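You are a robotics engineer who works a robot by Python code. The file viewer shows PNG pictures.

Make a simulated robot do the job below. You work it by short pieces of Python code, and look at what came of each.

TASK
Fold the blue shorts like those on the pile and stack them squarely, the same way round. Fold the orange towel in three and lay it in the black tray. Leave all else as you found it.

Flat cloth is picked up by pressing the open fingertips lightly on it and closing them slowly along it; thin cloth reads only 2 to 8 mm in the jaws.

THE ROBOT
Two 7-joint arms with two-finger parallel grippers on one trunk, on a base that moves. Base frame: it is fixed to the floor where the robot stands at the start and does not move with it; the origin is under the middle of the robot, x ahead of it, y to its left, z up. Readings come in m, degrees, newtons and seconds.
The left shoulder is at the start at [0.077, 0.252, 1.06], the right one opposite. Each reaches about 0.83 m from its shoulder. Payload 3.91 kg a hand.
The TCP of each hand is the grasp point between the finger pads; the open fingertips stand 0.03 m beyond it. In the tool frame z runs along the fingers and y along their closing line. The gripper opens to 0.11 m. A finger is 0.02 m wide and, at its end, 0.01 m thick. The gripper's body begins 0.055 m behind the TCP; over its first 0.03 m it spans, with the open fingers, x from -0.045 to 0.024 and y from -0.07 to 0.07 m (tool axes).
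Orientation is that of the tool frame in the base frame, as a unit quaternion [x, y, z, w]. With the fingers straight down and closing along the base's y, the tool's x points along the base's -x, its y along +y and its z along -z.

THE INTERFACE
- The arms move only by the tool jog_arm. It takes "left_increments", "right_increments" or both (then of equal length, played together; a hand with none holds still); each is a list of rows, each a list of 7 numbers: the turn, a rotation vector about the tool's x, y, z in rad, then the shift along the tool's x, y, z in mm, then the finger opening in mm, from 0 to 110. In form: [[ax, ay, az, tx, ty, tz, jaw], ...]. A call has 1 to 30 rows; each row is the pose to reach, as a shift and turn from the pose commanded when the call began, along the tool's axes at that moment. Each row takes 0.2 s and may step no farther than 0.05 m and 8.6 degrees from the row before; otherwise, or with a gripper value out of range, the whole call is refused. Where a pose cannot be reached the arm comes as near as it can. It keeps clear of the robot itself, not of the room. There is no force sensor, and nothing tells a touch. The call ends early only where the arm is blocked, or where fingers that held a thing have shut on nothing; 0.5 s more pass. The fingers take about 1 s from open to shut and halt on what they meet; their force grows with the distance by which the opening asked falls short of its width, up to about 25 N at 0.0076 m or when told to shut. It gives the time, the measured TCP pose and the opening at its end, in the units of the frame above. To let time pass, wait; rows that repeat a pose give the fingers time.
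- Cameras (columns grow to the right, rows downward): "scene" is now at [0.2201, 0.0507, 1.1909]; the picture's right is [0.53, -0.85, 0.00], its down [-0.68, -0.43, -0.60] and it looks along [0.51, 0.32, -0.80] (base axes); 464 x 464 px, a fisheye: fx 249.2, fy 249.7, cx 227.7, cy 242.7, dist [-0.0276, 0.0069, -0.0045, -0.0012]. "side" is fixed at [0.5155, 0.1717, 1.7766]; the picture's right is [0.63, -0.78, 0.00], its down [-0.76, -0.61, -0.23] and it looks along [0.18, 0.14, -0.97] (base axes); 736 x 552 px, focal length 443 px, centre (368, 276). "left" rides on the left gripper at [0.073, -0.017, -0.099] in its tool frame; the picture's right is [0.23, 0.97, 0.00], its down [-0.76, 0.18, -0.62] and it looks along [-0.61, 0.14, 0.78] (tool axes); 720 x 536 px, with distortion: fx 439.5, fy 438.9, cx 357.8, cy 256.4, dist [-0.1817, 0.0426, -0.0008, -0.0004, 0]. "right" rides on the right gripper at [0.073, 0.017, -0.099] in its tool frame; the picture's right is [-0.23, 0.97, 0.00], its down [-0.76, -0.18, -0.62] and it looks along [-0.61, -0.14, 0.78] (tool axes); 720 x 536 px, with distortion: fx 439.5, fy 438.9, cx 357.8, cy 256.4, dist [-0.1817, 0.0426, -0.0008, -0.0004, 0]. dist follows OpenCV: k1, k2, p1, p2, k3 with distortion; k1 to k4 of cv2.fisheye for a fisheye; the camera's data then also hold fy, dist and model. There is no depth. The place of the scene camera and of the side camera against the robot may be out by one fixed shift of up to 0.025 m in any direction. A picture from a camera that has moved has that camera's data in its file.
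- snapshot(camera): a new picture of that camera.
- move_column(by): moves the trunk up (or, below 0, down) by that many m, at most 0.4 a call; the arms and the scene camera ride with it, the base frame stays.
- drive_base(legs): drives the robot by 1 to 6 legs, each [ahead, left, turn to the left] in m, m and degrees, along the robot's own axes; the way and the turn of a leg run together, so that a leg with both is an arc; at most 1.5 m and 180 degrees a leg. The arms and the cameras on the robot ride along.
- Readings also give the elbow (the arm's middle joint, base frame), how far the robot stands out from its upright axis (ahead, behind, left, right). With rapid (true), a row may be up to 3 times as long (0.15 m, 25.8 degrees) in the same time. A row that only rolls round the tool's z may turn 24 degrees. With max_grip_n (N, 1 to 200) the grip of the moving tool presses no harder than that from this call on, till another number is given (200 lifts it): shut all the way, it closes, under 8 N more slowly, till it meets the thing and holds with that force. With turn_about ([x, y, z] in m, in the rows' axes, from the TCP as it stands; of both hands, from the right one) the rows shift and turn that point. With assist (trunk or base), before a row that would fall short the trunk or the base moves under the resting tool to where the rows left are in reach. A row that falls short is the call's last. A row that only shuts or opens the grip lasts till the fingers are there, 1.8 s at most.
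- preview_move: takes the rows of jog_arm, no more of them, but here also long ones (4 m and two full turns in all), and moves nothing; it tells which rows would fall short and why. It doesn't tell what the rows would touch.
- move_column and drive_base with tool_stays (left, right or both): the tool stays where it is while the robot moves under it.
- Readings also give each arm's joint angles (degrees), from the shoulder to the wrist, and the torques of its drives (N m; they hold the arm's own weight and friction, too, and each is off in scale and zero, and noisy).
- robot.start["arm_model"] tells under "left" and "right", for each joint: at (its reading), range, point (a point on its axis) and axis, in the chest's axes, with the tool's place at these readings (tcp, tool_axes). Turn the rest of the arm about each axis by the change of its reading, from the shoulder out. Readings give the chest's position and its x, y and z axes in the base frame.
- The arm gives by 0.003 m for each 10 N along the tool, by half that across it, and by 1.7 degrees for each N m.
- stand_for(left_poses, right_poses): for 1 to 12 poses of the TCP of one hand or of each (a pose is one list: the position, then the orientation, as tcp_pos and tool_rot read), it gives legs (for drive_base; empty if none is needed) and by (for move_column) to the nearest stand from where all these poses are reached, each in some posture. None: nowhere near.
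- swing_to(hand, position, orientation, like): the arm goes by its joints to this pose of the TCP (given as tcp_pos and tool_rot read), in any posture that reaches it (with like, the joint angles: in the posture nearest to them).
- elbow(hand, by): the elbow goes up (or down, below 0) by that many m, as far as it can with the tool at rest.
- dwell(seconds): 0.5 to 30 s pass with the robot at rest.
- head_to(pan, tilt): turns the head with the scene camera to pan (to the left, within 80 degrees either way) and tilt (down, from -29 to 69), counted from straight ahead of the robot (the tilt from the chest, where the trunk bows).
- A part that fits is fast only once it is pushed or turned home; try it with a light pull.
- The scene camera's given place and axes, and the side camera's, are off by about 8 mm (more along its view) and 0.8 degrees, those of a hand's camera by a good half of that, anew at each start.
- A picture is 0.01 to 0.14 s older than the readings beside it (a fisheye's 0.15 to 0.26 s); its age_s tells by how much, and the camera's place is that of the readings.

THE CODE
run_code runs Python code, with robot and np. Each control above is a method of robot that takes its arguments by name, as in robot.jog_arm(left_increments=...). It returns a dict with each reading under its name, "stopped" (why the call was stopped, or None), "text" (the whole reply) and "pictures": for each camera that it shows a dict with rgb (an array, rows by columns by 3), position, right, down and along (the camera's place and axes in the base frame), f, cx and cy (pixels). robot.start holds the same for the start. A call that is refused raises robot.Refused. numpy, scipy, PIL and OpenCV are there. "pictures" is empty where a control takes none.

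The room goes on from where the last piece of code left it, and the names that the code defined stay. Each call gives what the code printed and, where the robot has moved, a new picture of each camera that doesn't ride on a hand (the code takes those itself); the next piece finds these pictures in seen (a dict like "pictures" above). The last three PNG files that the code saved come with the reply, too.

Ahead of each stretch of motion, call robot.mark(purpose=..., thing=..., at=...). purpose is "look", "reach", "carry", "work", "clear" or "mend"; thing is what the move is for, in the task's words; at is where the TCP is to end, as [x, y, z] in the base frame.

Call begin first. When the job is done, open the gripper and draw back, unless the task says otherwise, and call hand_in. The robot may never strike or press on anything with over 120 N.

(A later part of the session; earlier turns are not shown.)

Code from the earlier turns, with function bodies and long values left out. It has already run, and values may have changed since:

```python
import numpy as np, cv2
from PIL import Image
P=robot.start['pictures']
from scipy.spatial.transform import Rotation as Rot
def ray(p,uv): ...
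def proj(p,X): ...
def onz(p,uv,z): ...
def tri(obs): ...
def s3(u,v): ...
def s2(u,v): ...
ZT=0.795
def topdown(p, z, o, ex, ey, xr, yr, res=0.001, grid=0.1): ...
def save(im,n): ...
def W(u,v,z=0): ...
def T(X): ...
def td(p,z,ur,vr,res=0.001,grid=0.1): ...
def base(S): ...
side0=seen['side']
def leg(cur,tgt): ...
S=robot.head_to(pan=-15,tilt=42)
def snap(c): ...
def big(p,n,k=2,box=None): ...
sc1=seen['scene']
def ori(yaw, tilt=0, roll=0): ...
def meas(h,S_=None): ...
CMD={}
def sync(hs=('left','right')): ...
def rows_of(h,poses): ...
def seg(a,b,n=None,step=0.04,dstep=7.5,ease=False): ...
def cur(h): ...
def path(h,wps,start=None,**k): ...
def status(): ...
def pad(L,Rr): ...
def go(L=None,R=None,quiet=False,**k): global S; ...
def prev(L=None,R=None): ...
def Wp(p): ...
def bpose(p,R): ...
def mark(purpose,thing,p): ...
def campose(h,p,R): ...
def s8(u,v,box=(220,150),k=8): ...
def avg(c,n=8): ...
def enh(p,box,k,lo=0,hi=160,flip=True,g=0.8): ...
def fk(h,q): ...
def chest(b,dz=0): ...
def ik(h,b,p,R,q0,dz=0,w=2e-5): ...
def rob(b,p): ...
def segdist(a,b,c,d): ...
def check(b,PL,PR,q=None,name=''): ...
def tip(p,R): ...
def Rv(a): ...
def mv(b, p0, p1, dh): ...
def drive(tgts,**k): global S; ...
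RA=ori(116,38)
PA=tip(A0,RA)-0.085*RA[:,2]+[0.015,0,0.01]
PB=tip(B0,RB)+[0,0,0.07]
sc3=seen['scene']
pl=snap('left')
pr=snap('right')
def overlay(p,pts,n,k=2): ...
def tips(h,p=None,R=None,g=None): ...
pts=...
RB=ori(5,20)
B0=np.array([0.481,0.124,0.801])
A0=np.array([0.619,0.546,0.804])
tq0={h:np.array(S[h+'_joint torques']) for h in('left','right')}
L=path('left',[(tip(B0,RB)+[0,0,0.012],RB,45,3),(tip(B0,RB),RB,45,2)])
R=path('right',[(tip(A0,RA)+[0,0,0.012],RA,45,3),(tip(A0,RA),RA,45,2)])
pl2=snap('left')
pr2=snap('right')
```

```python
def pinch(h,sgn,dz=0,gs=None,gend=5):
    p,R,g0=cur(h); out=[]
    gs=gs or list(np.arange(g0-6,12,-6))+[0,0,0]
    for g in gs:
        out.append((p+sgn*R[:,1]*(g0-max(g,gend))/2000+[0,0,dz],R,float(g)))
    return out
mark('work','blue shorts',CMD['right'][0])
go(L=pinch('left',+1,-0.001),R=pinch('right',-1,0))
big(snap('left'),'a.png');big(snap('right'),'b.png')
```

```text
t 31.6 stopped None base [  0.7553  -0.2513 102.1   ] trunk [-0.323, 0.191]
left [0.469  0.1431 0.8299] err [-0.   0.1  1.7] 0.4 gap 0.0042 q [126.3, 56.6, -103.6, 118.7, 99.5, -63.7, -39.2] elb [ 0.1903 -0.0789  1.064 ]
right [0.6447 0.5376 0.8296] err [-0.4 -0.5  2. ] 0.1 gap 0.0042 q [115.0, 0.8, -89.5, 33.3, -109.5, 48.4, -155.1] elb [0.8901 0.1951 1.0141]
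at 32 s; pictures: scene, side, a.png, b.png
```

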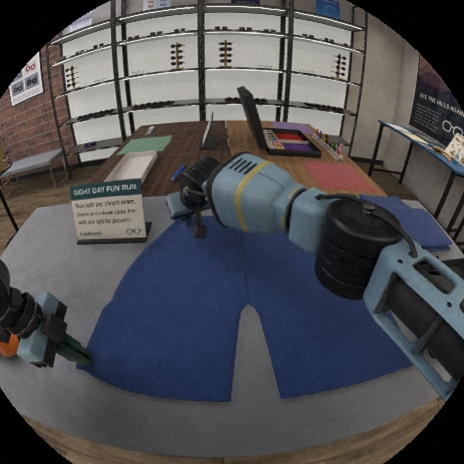

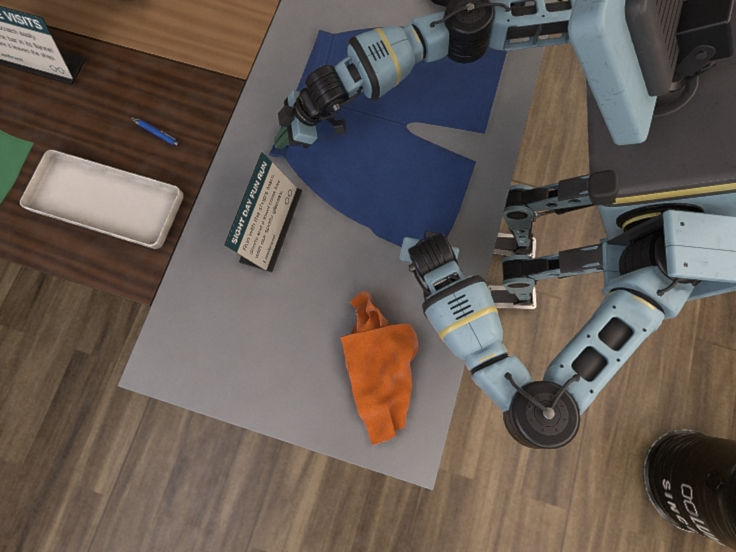

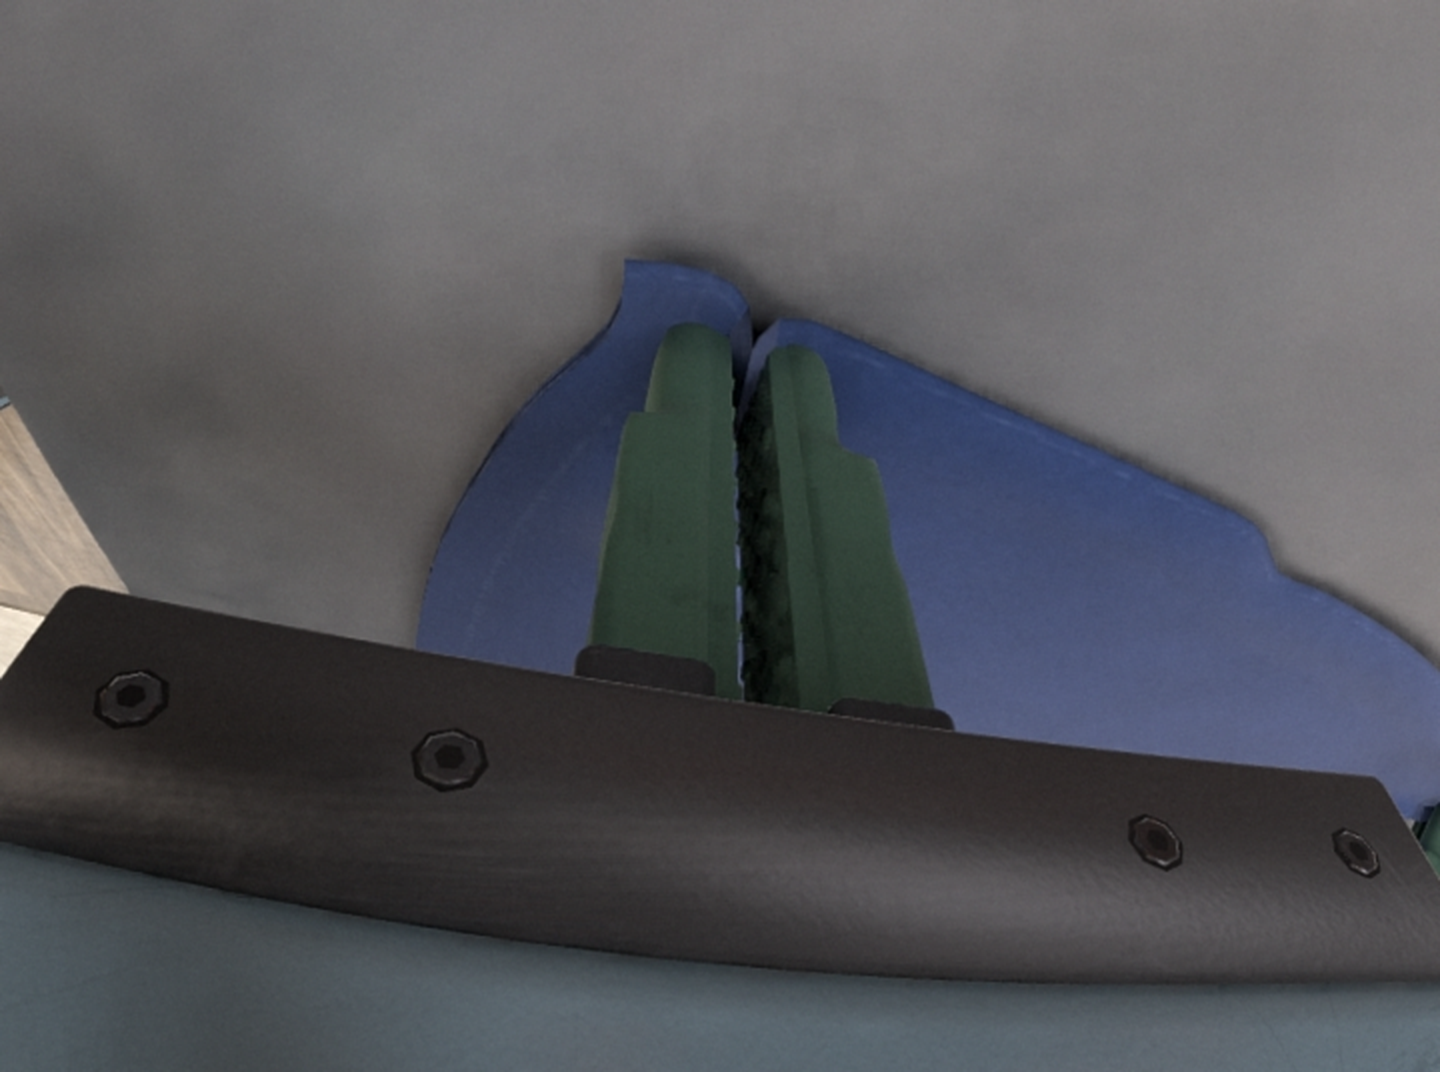

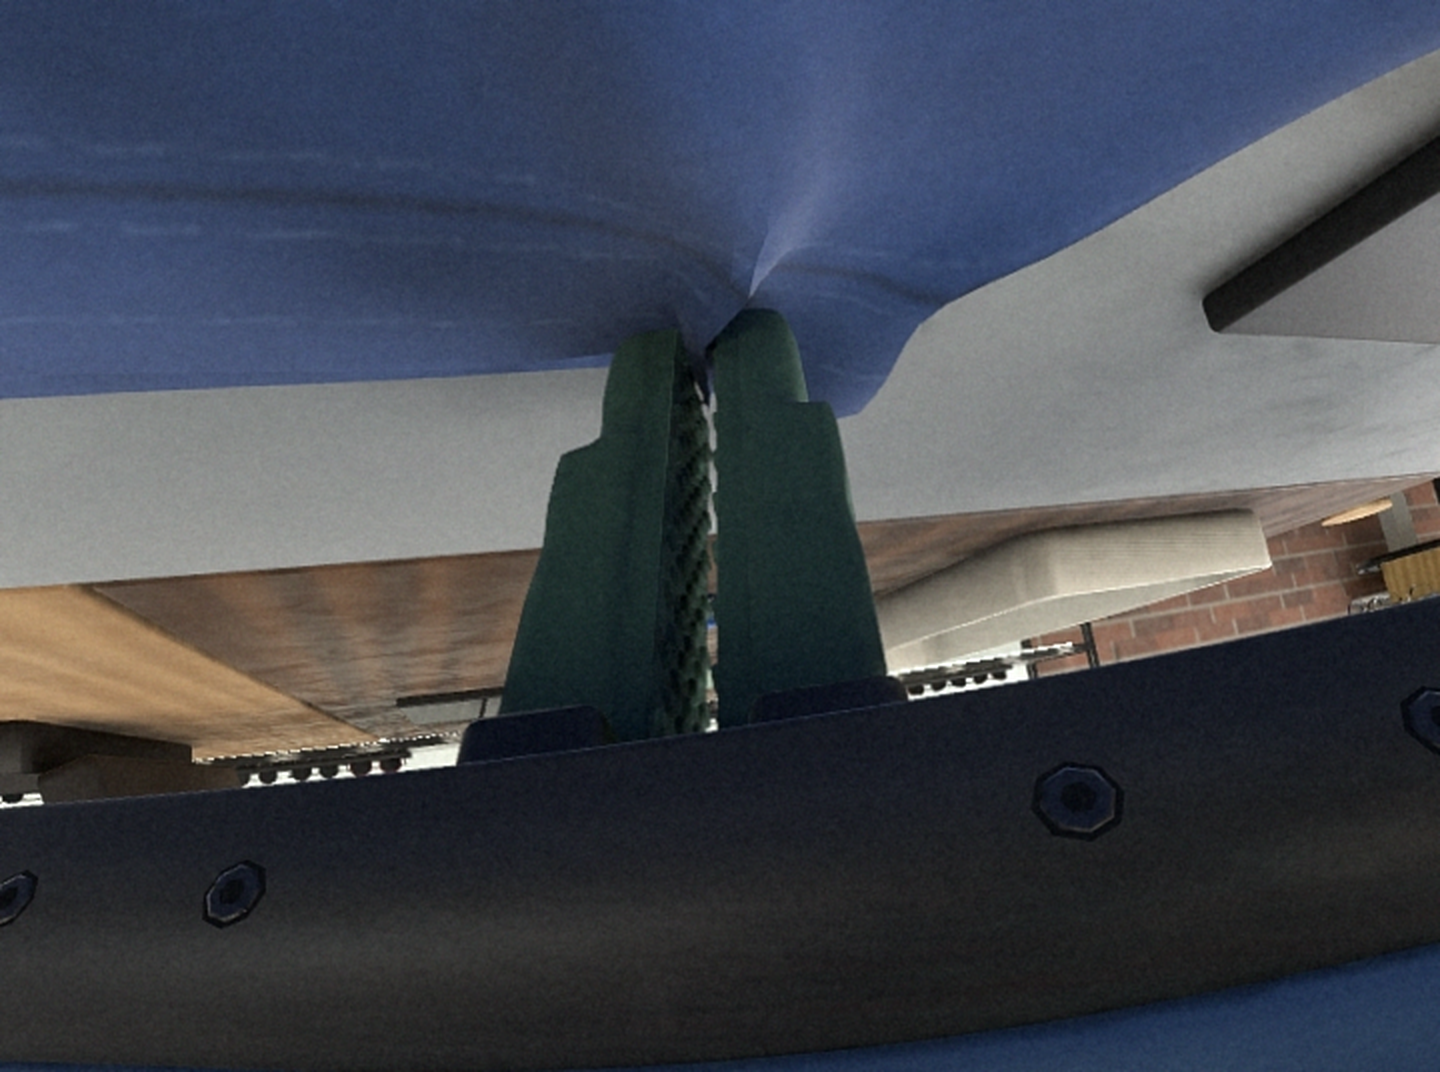

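```python
def tipof(h): return CMD[h][0]+0.03*CMD[h][1][:,2]
ZT=0.796; UF=0.783
Ag=tipof('right'); Bg=tipof('left'); print(Ag,Bg)
def arc(h,p0,R0_,p1,R1,n,bow=0.0,j=0):
    out=[]; rv=Rot.from_matrix(R0_.T@R1).as_rotvec(); p0=np.array(p0);p1=np.array(p1)
    for i in range(1,n+1):
        s=i/n; s=0.5*s+0.5*(3*s*s-2*s**3)
        p=p0+(p1-p0)*s+np.array(bow)*4*s*(1-s); R=R0_@Rot.from_rotvec(rv*s).as_matrix()
        out.append((tip(p,R),R,j))
    return out
A1=np.array([0.683,0.554,ZT+0.09]); B1=np.array([0.63,0.144,ZT+0.21])
RA1=Rv(10)@RA; RB1=Rv(12)@ori(-3,20)
L=arc('left',Bg,RB,B1,RB1,11,bow=[-0.015,0,0.01]); R=arc('right',Ag,RA,A1,RA1,11,bow=[-0.005,0,0.005])
r=prev(L=L,R=R)
mark('work','blue shorts',R[-1][0])
go(L=L,R=R)
big(snap('left'),'a.png',1);big(snap('right'),'b.png',1)
```

```text
[0.637  0.5548 0.804 ] [0.4793 0.1439 0.8   ]
every row is in reach
t 34.3 stopped None base [  0.7553  -0.2513 102.1   ] trunk [-0.323, 0.191]
left [0.6257 0.1441 1.036 ] err [-0.1 -0.4  0.3] 0.3 gap 0.0043 q [148.1, 25.6, -90.6, 108.6, 118.8, -85.1, -21.5] elb [0.3166 0.0236 1.1969]
right [0.6947 0.5374 0.9078] err [-0.4 -0.  -0.1] 0.3 gap 0.0022 q [118.8, 17.5, -85.4, 55.2, -107.0, 49.5, -149.0] elb [0.9858 0.2106 1.044 ]
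at 35 s; pictures: scene, side, a.png, b.png
```

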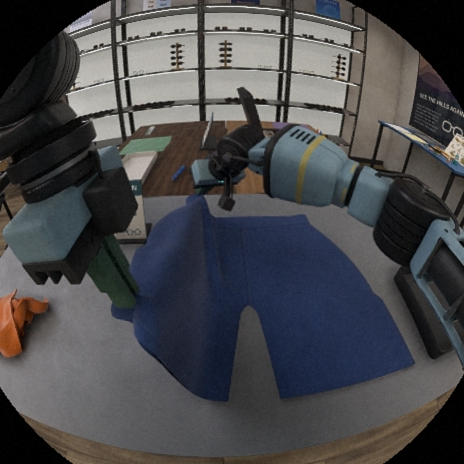

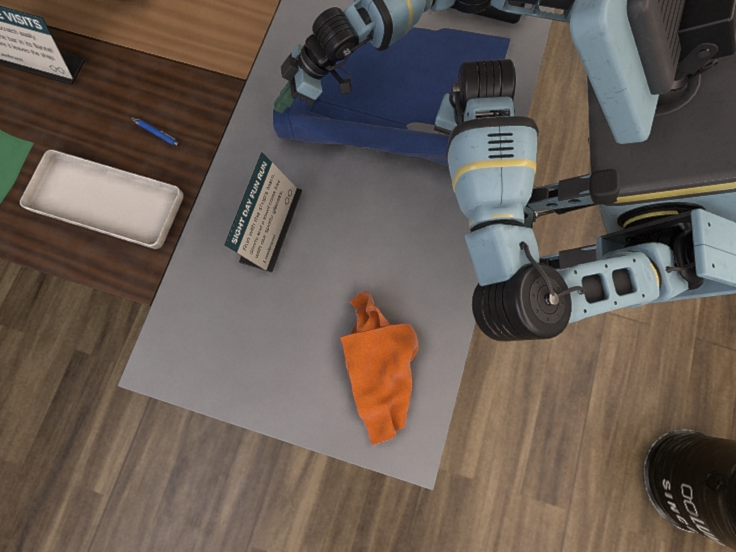

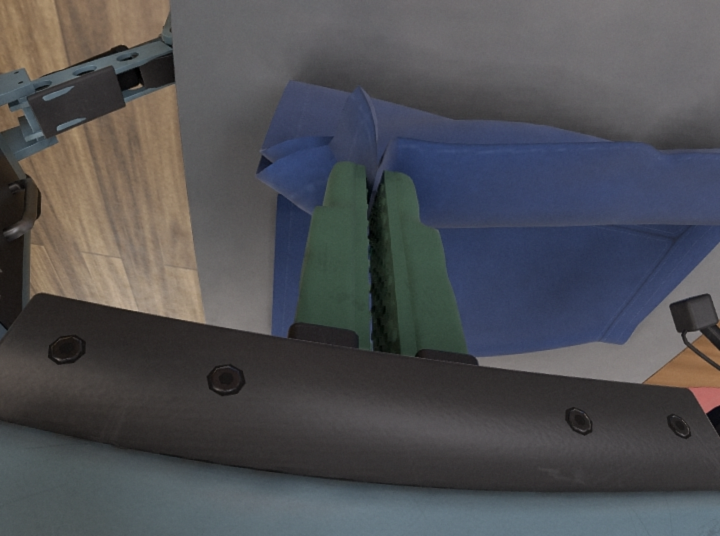

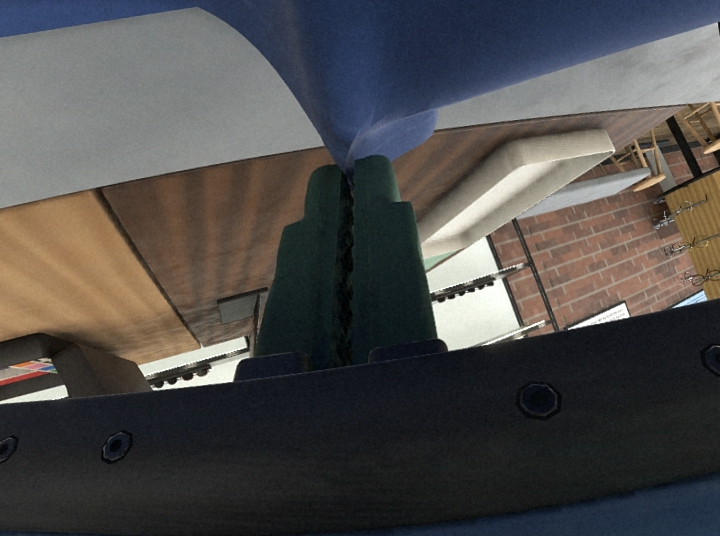

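```python
big(seen['side'],'a.png',5,(250,10,530,200)); big(seen['scene'],'b.png',4,(80,160,330,420))
b2=mv(base(S),B1,[0.955,0.144,B1[2]],15.5); print(b2)
Rz=lambda a:Rot.from_euler('z',a,degrees=True).as_matrix()
Rb=Rz(b2[2]); print('A after',Rb@rob(base(S),A1)+[b2[0],b2[1],0])
RA2=Rv(35)@ori(105,35); RB2=ori(0,-35)
A2=np.array([0.93,0.555,ZT+0.035]);B2=np.array([1.087,0.144,ZT+0.03])
q=check(b2,(tip(B2,RB2),RB2),(tip(A2,RA2),RA2),None,'down')
RB2=ori(20,-30)
q=check(b2,(tip(B2,RB2),RB2),(tip(A2,RA2),RA2),None,'down')
```

```text
[  1.1813  -0.2035 117.6   ]
A after [0.8965 0.5533 0.886 ]
down left err 0.009 [ 125.  -20. -100.   92.   88. -112.   -7.] sw 0.488 wrist [ 0.3  -0.18  1.01] elb [0.38 0.11 1.07]
down right err 0.000 [ 102.   26.  -72.   71. -137.   43. -103.] sw 0.557 wrist [ 0.62 -0.19  0.96] elb [ 0.37 -0.37  0.96]
   arms apart 0.149
down left err 0.000 [ 127.  -20. -101.   85.   99. -107.    6.] sw 0.514 wrist [ 0.34 -0.19  1.02] elb [0.38 0.11 1.08]
down right err 0.000 [ 102.   26.  -72.   71. -137.   43. -103.] sw 0.557 wrist [ 0.62 -0.19  0.96] elb [ 0.37 -0.37  0.96]
   arms apart 0.159
at 35 s; pictures: a.png, b.png
```

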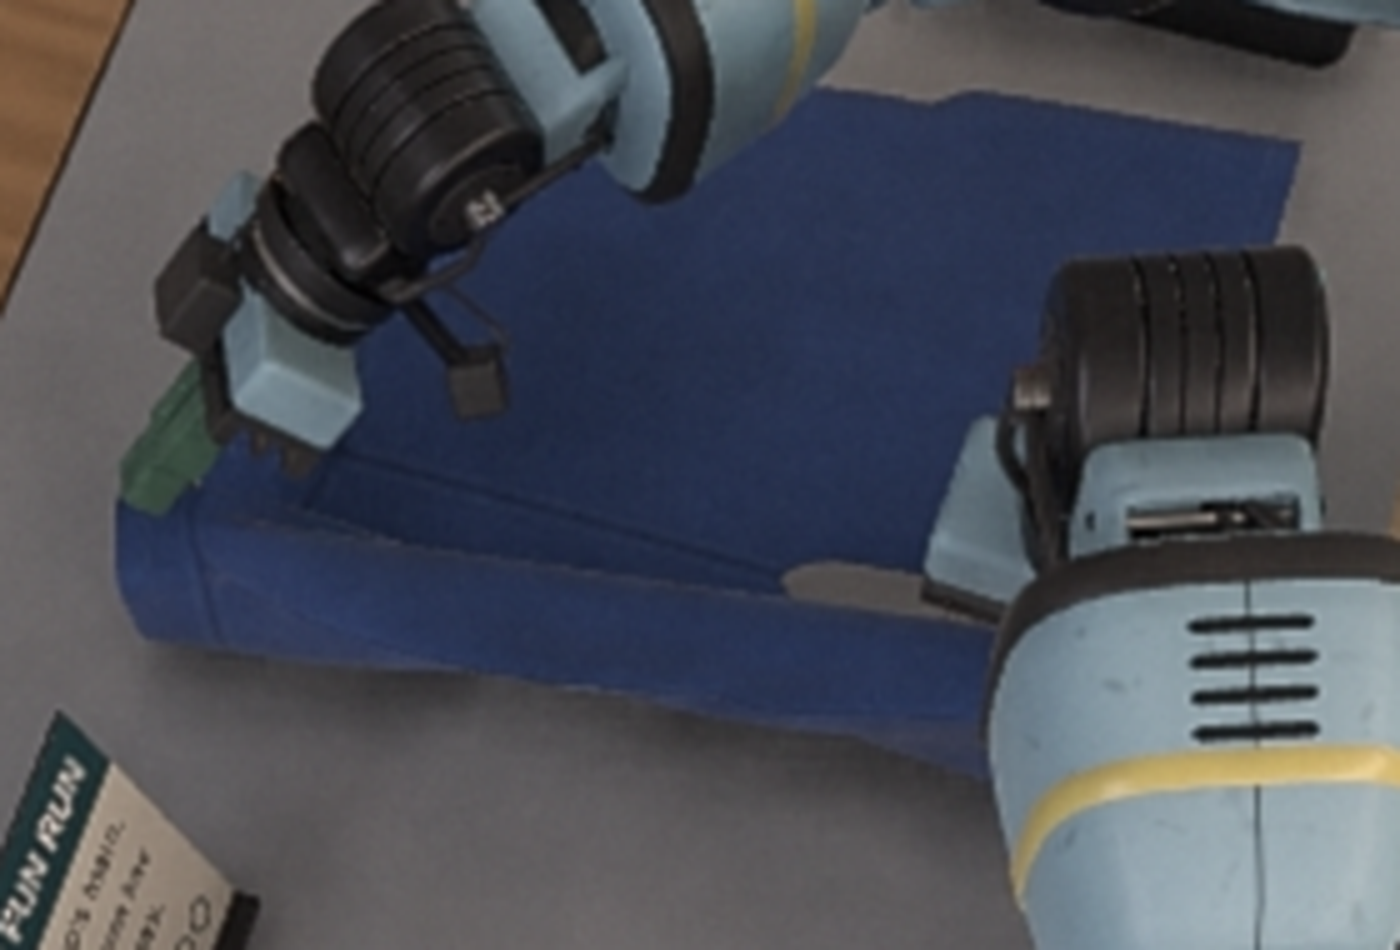

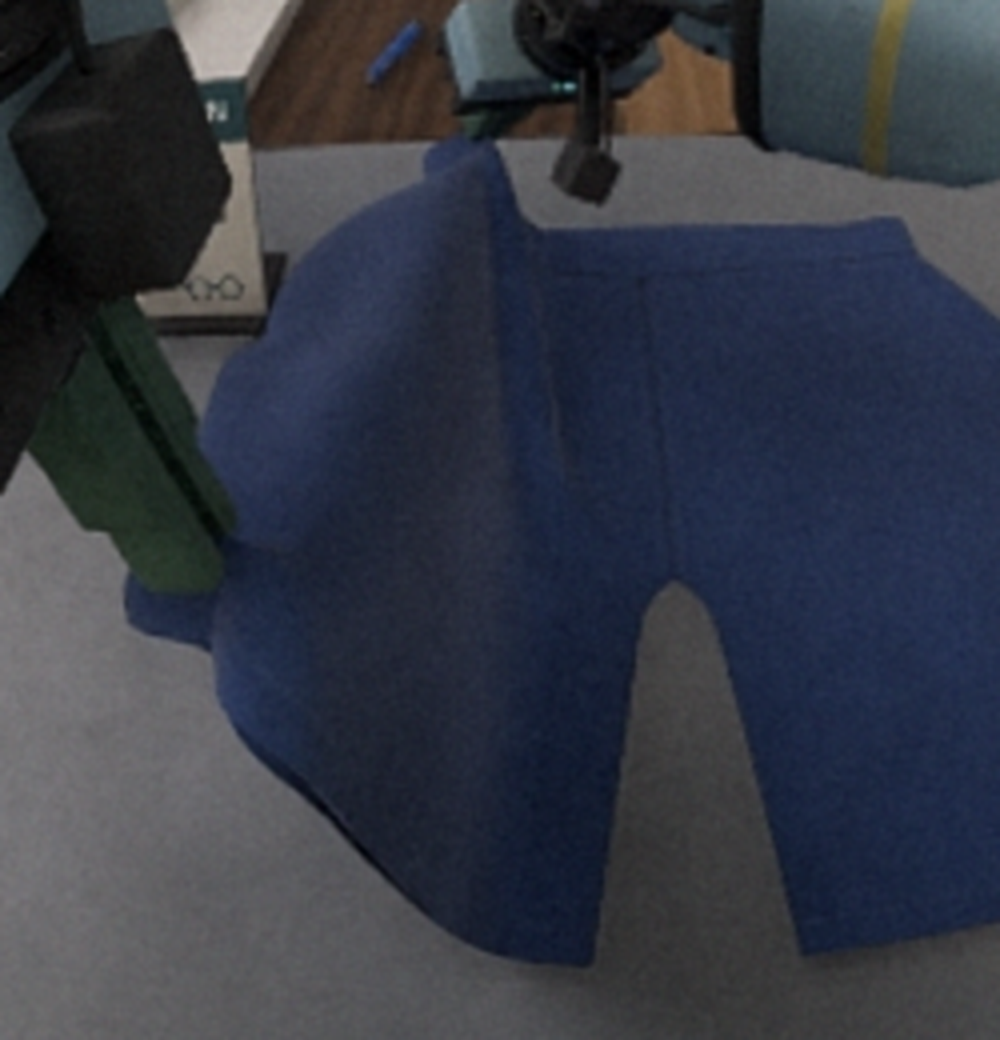

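```python
b2=mv(base(S),B1,[0.952,0.142,B1[2]],16.5); print(b2)
Aa=Rz(b2[2])@rob(base(S),A1)+[b2[0],b2[1],0]; print(Aa)
mark('work','blue shorts',Aa+[0,0,0.025])
drive([b2])
print(tipof('left'),tipof('right'))
big(snap('left'),'a.png',1);big(snap('right'),'b.png',1); big(snap('side'),'c.png',5,(280,0,560,190))
```

```text
[  1.1844  -0.2015 118.6   ]
[0.8864 0.5502 0.886 ]
t 38.6 stopped None base [  1.1754  -0.2055 118.2   ] trunk [-0.324, 0.19]
left [0.9436 0.1386 1.0349] err [0. 0. 0.] 0.0 gap 0.0042 q [147.9, 25.5, -90.6, 108.3, 119.0, -85.3, -21.8] elb [ 0.6812 -0.0638  1.1959]
right [0.8988 0.5351 0.9076] err [0. 0. 0.] 0.0 gap 0.0022 q [118.8, 17.5, -85.4, 55.3, -107.0, 49.5, -148.9] elb [1.2696 0.3034 1.044 ]
[0.9478 0.1391 1.0052] [0.8826 0.5476 0.8857]
at 39 s; pictures: scene, side, a.png, b.png, c.png
```

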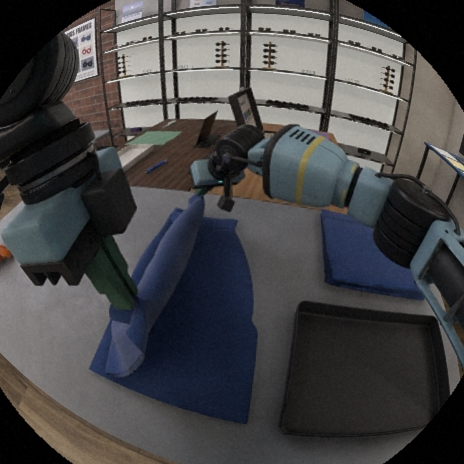

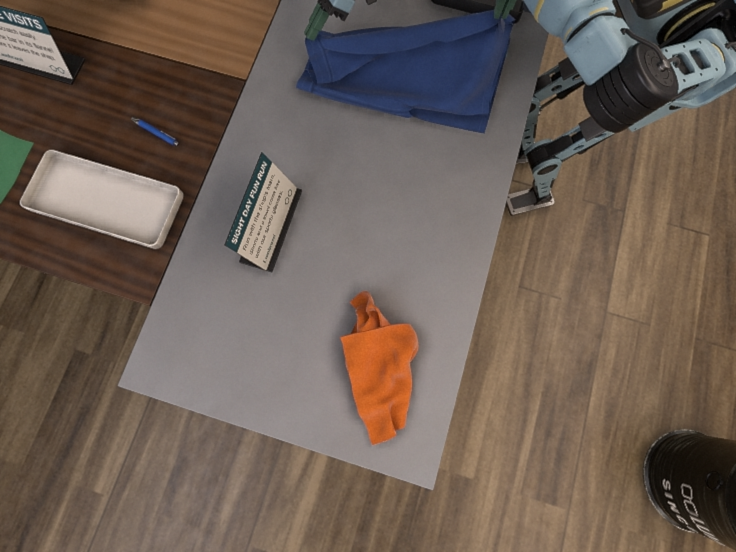

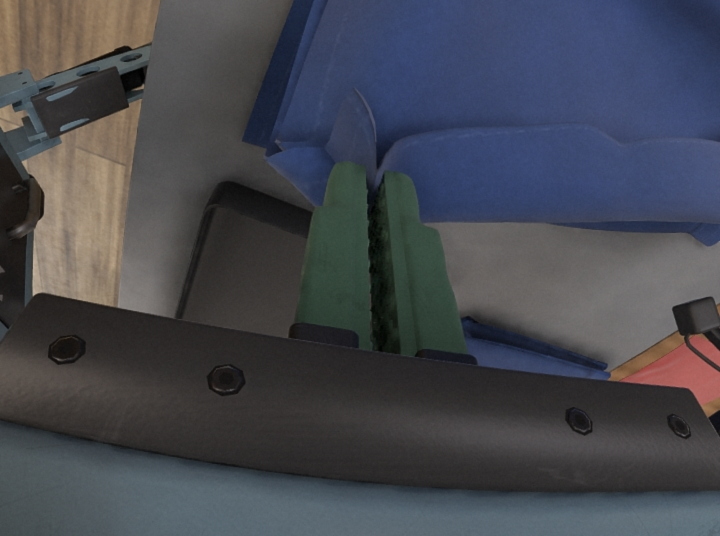

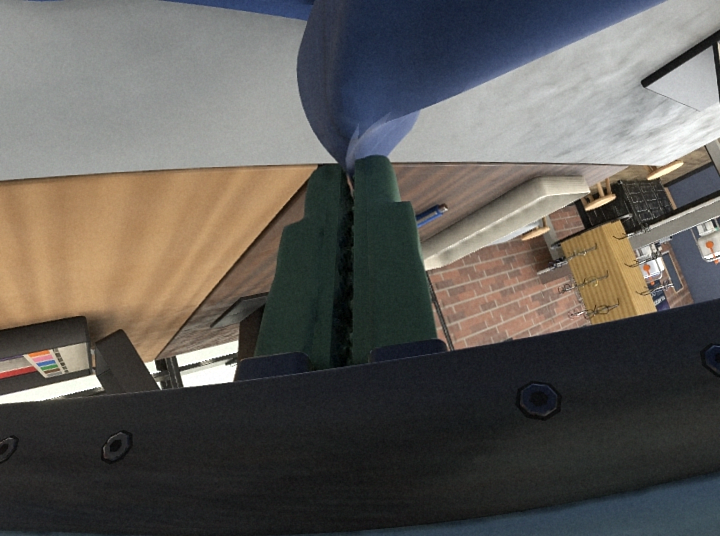

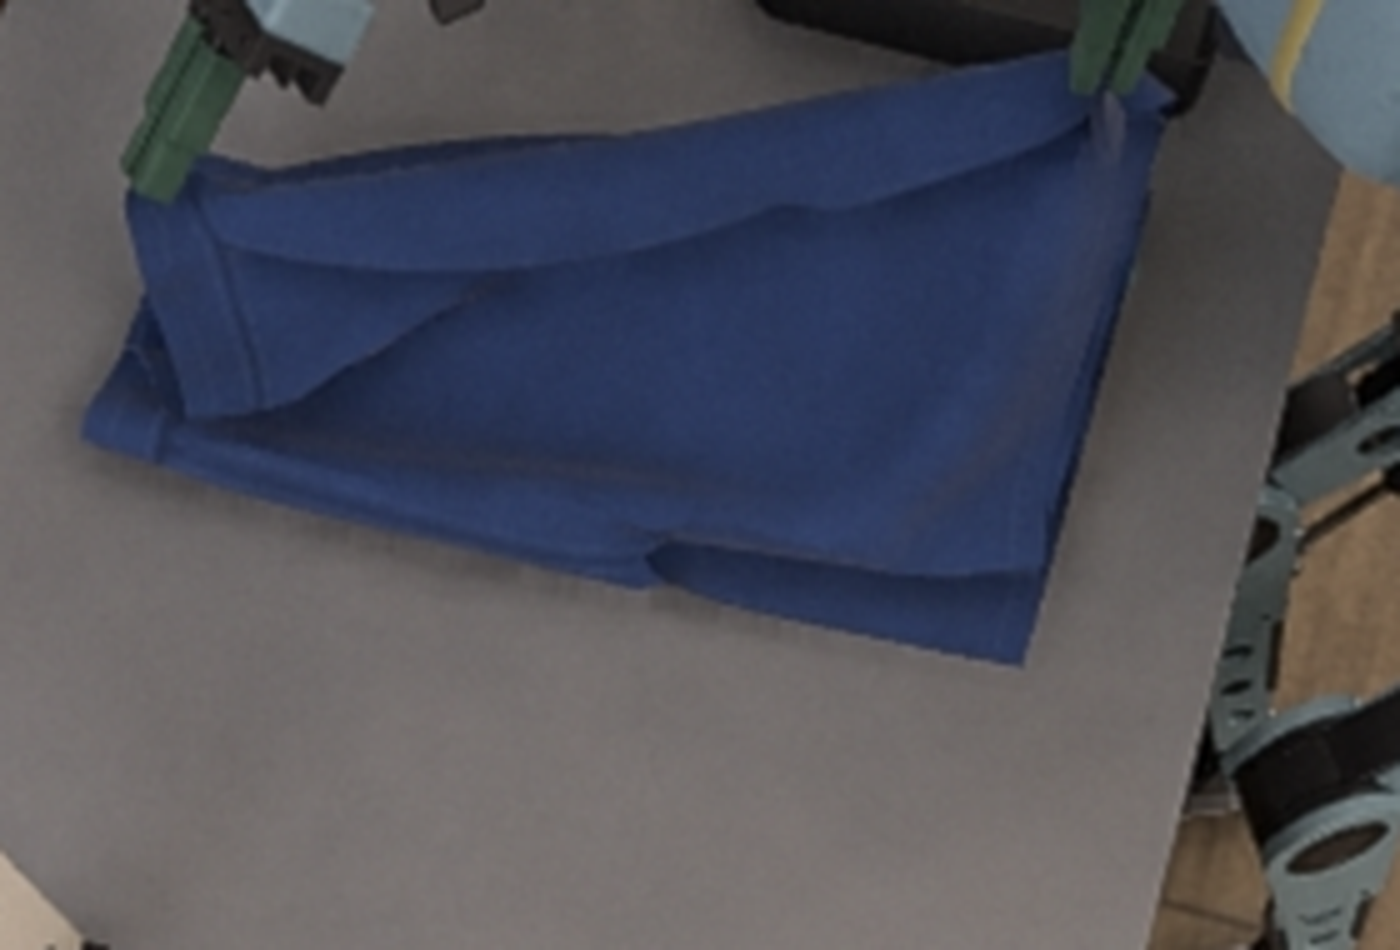

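```python
RA2=Rv(36)@ori(108,33); RB2=ori(15,-27)
A2=np.array([0.93,0.553,ZT+0.04]);B2=np.array([1.066,0.142,ZT+0.04])
q=check(base(S),(tip(B2,RB2),RB2),(tip(A2,RA2),RA2),None,'down')
def lowest(p,R):
    pts=[(x,y,z) for x in(-0.045,0.024) for y in(-0.062,0.062) for z in(-0.055,-0.085)]+[(0.09,y,z) for y in(-0.035,0.035) for z in(-0.085,-0.115)]
    X=np.array([p+R@np.array(a) for a in pts]); return X[np.argsort(X[:,2])[:2]]
print(lowest(tip(A2,RA2),RA2),lowest(tip(B2,RB2),RB2))
L=arc('left',tipof('left'),CMD['left'][1],B2,RB2,12,bow=[0.012,0,0.01]); R=arc('right',tipof('right'),CMD['right'][1],A2,RA2,12,bow=[0.004,0,0.004])
r=prev(L=L,R=R)
```

```text
down left err 0.000 [ 142.  -19. -110.   90.  110.  -92.   -1.] sw 0.494 wrist [ 0.34 -0.17  1.03] elb [0.37 0.12 1.15]
down right err 0.000 [ 103.   29.  -73.   72. -131.   40. -108.] sw 0.552 wrist [ 0.62 -0.21  0.96] elb [ 0.37 -0.39  0.97]
   arms apart 0.190
[[1.0193 0.4325 0.8297]
 [1.0285 0.509  0.8364]] [[1.1581 0.1025 0.8913]
 [1.126  0.2223 0.8913]]
left hand would fall short: row 11 (row 11: the arm would meet the robot's body; short by 0.006 m and 1.0 degrees; another posture of the arm reaches the last pose; with assist the robot looks for a place from which the rows are in reach)
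at 39 s; pictures: scene, side
```

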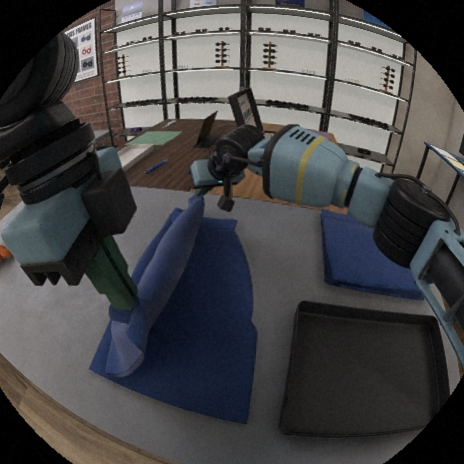

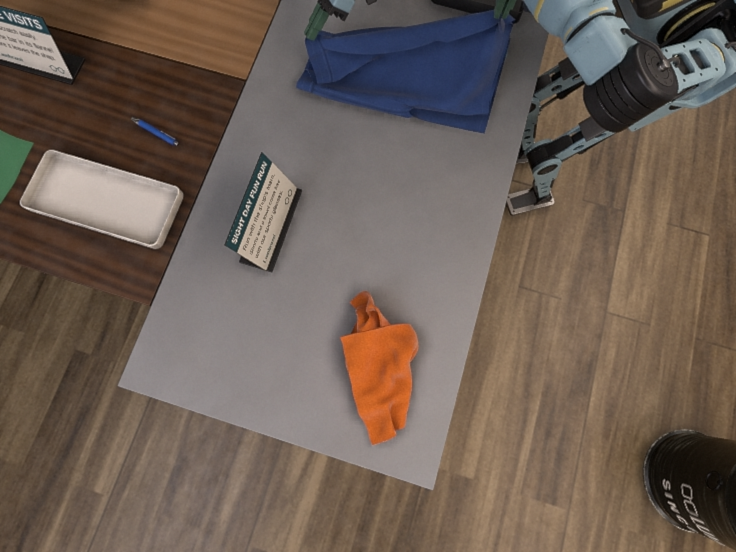

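```python
for yaw,t,ro in((15,-20,0),(25,-25,0),(15,-25,-10),(15,-30,-15),(15,-35,-20),(15,-15,0)):
    RB2=ori(yaw,t,ro)
    L=arc('left',tipof('left'),CMD['left'][1],B2,RB2,12,bow=[0.012,0,0.01])
    print(yaw,t,ro,RB2[:,2],end=' '); r=prev(L=L,R=R)
```

```text
15 -20 0 [-0.3304 -0.0885 -0.9397] every row is in reach
25 -25 0 [-0.383  -0.1786 -0.9063] every row is in reach
15 -25 -10 [-0.3571 -0.2755 -0.8925] left hand would fall short: row 12 (row 12: the arm would meet the robot's body; short by 0.012 m and 2.0 degrees; another posture of the arm reaches the last pose; with assist the robot looks for a place from which the rows are in reach)
15 -30 -15 [-0.3995 -0.375  -0.8365] left hand would fall short: row 11, 12 (row 11: the arm would meet the robot's body; short by 0.016 m and 3.0 degrees; no clear posture reaches the last pose from here; it does with the base -0.071 m ahead and -0.071 to the left; it does with the tool turned by [15.0, -2.0, -3.0] degrees about the base axes; with assist the robot looks for a place from which the rows are in reach)
15 -35 -20 [-0.4321 -0.4699 -0.7698] left hand would fall short: row 9, 10, 11, 12 (row 9: the arm would meet the robot's body; short by 0.011 m and 2.0 degrees; no clear posture reaches the last pose from here; it does with the base -0.071 m ahead and -0.071 to the left; it does with the tool turned by [15.0, -2.0, -3.0] degrees about the base axes; with assist the robot looks for a place from which the rows are in reach)
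15 -15 0 [-0.25   -0.067  -0.9659] every row is in reach
at 39 s; pictures: scene, side
```

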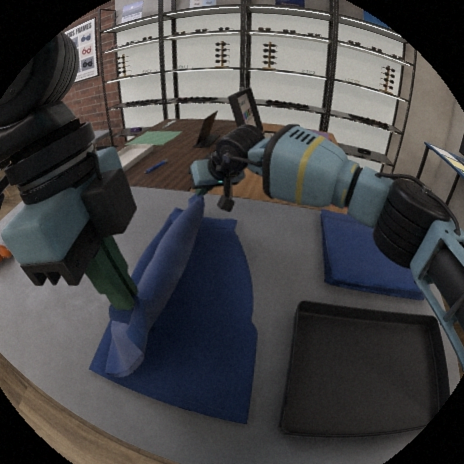

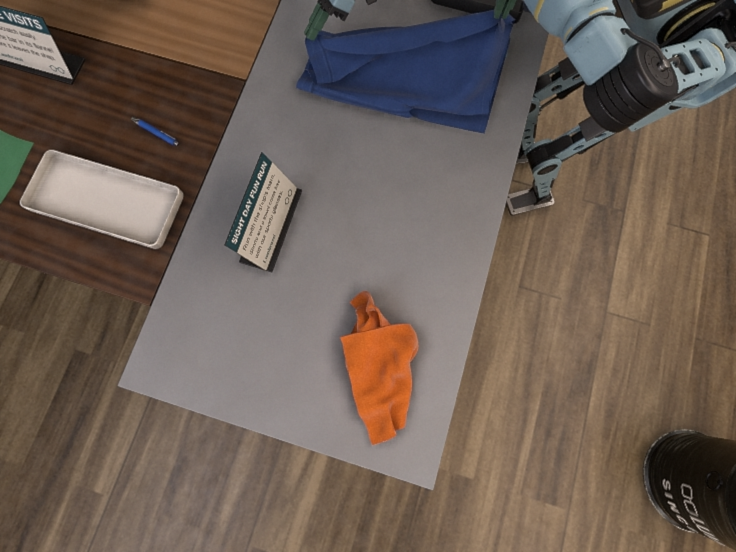

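```python
RB2=ori(22,-21)
L=arc('left',tipof('left'),CMD['left'][1],B2,RB2,12,bow=[-0.008,0,-0.005])
mark('work','blue shorts',L[-1][0])
go(L=L,R=R)
big(snap('left'),'a.png',1);big(snap('right'),'b.png',1); big(snap('side'),'c.png',5,(280,0,560,190))
```

```text
t 42.6 stopped None base [  1.1752  -0.2056 118.2   ] trunk [-0.324, 0.19]
left [1.075  0.1456 0.8641] err [-1.  -0.4  0.1] 0.4 gap 0.0042 q [130.0, -11.8, -99.4, 93.9, 99.6, -99.2, 7.9] elb [0.8519 0.0681 1.0988]
right [0.949  0.5368 0.8532] err [ 0.1 -0.7 -0.2] 0.3 gap 0.0022 q [107.1, 30.2, -81.1, 72.8, -129.4, 37.3, -103.1] elb [1.347  0.3079 0.9861]
at 43 s; pictures: scene, side, a.png, b.png, c.png
```

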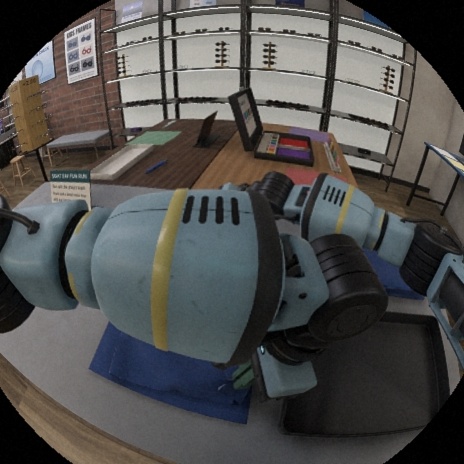

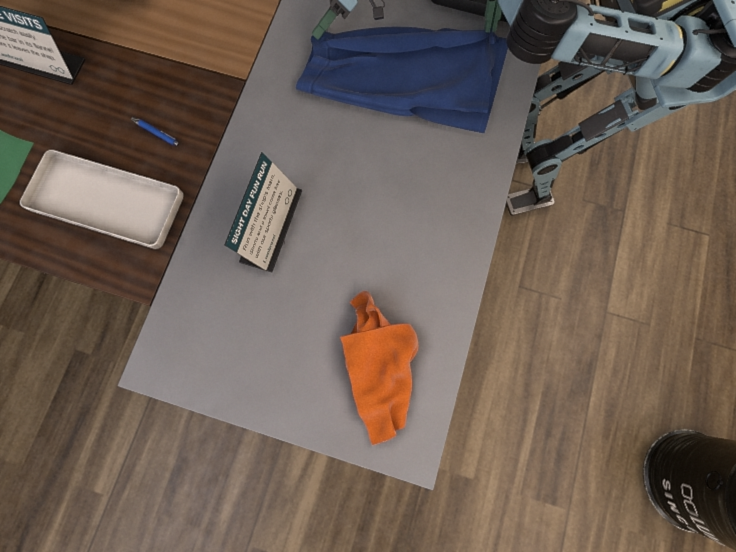

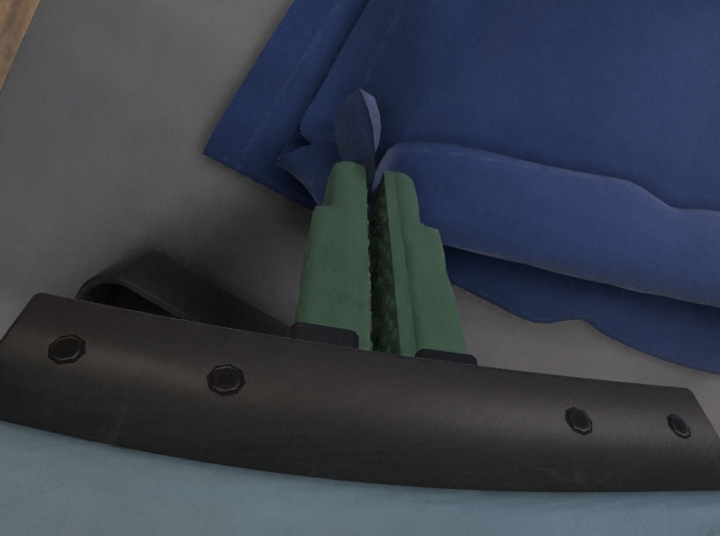

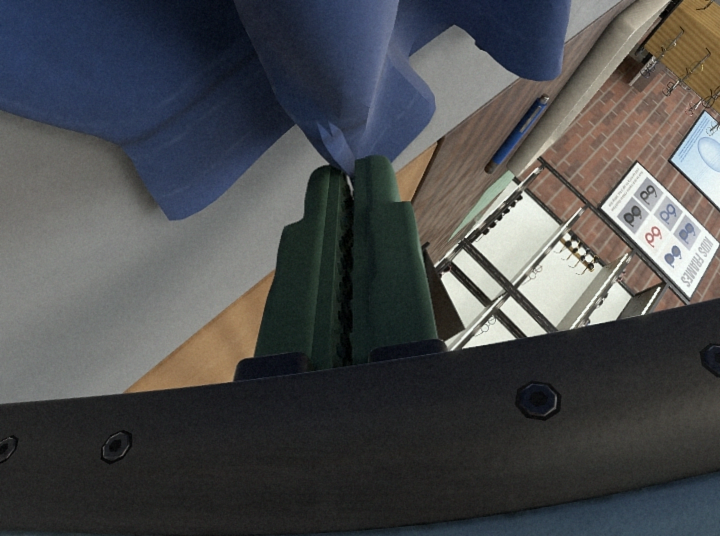

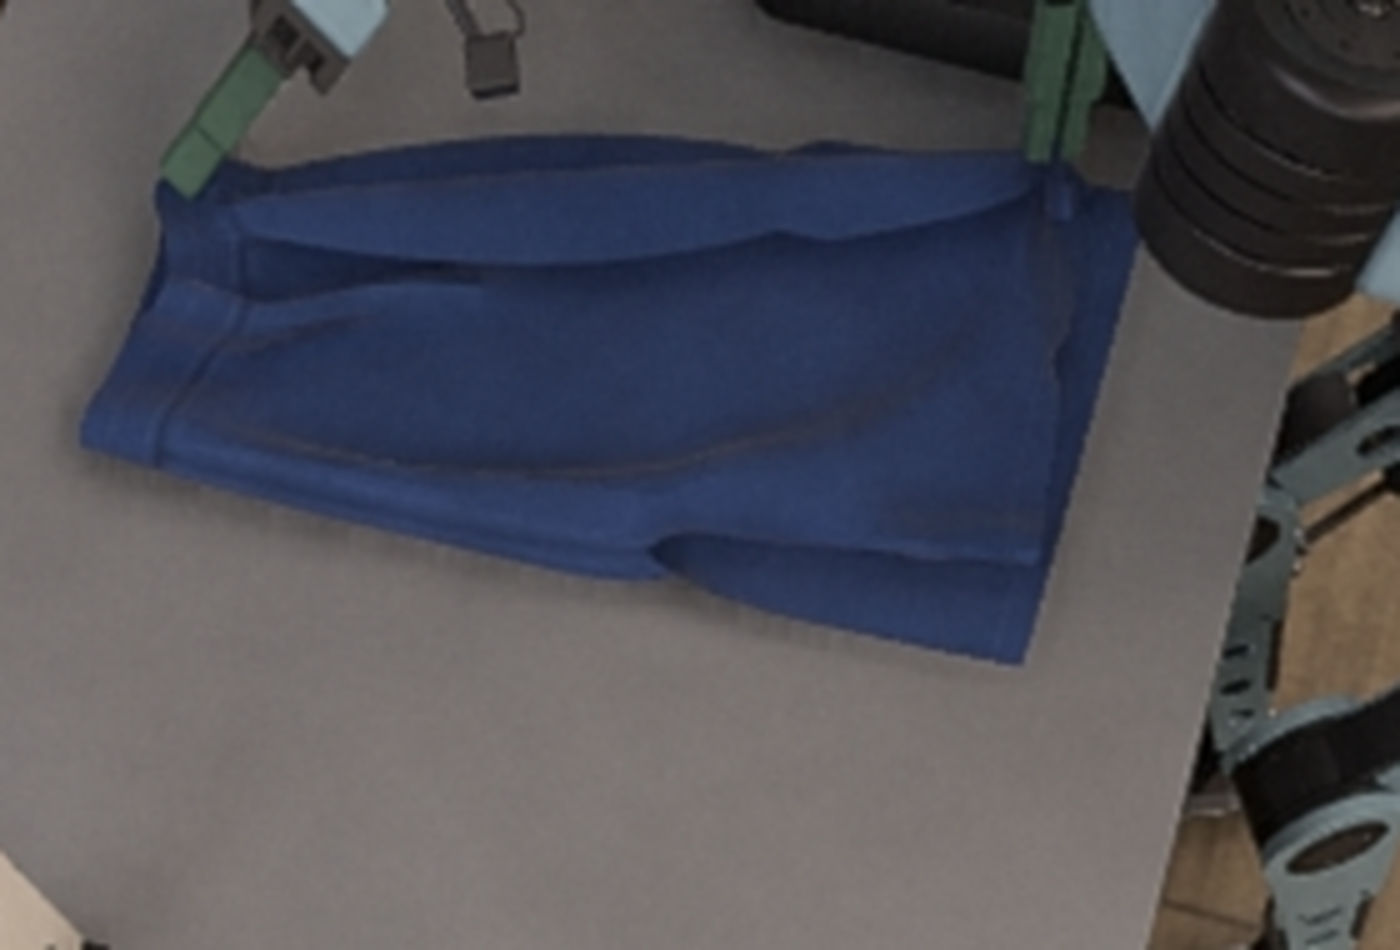

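```python
sa=avg('scene',8); sda=avg('side',6)
save(enh(sa,(80,310,270,430),7,flip=False,hi=130),'a.png')
save(td(dict(sda,rgb=np.clip(sda['f32']*1.7,0,255).astype(np.uint8)),0.805,(0.7,1.2),(0.0,0.65),0.0006,0.05),'b.png')
la=avg('left',4); save(enh(la,(150,0,720,380),2.4,flip=False,hi=170),'c.png')
```

```text
at 43 s; pictures: a.png, b.png, c.png
```

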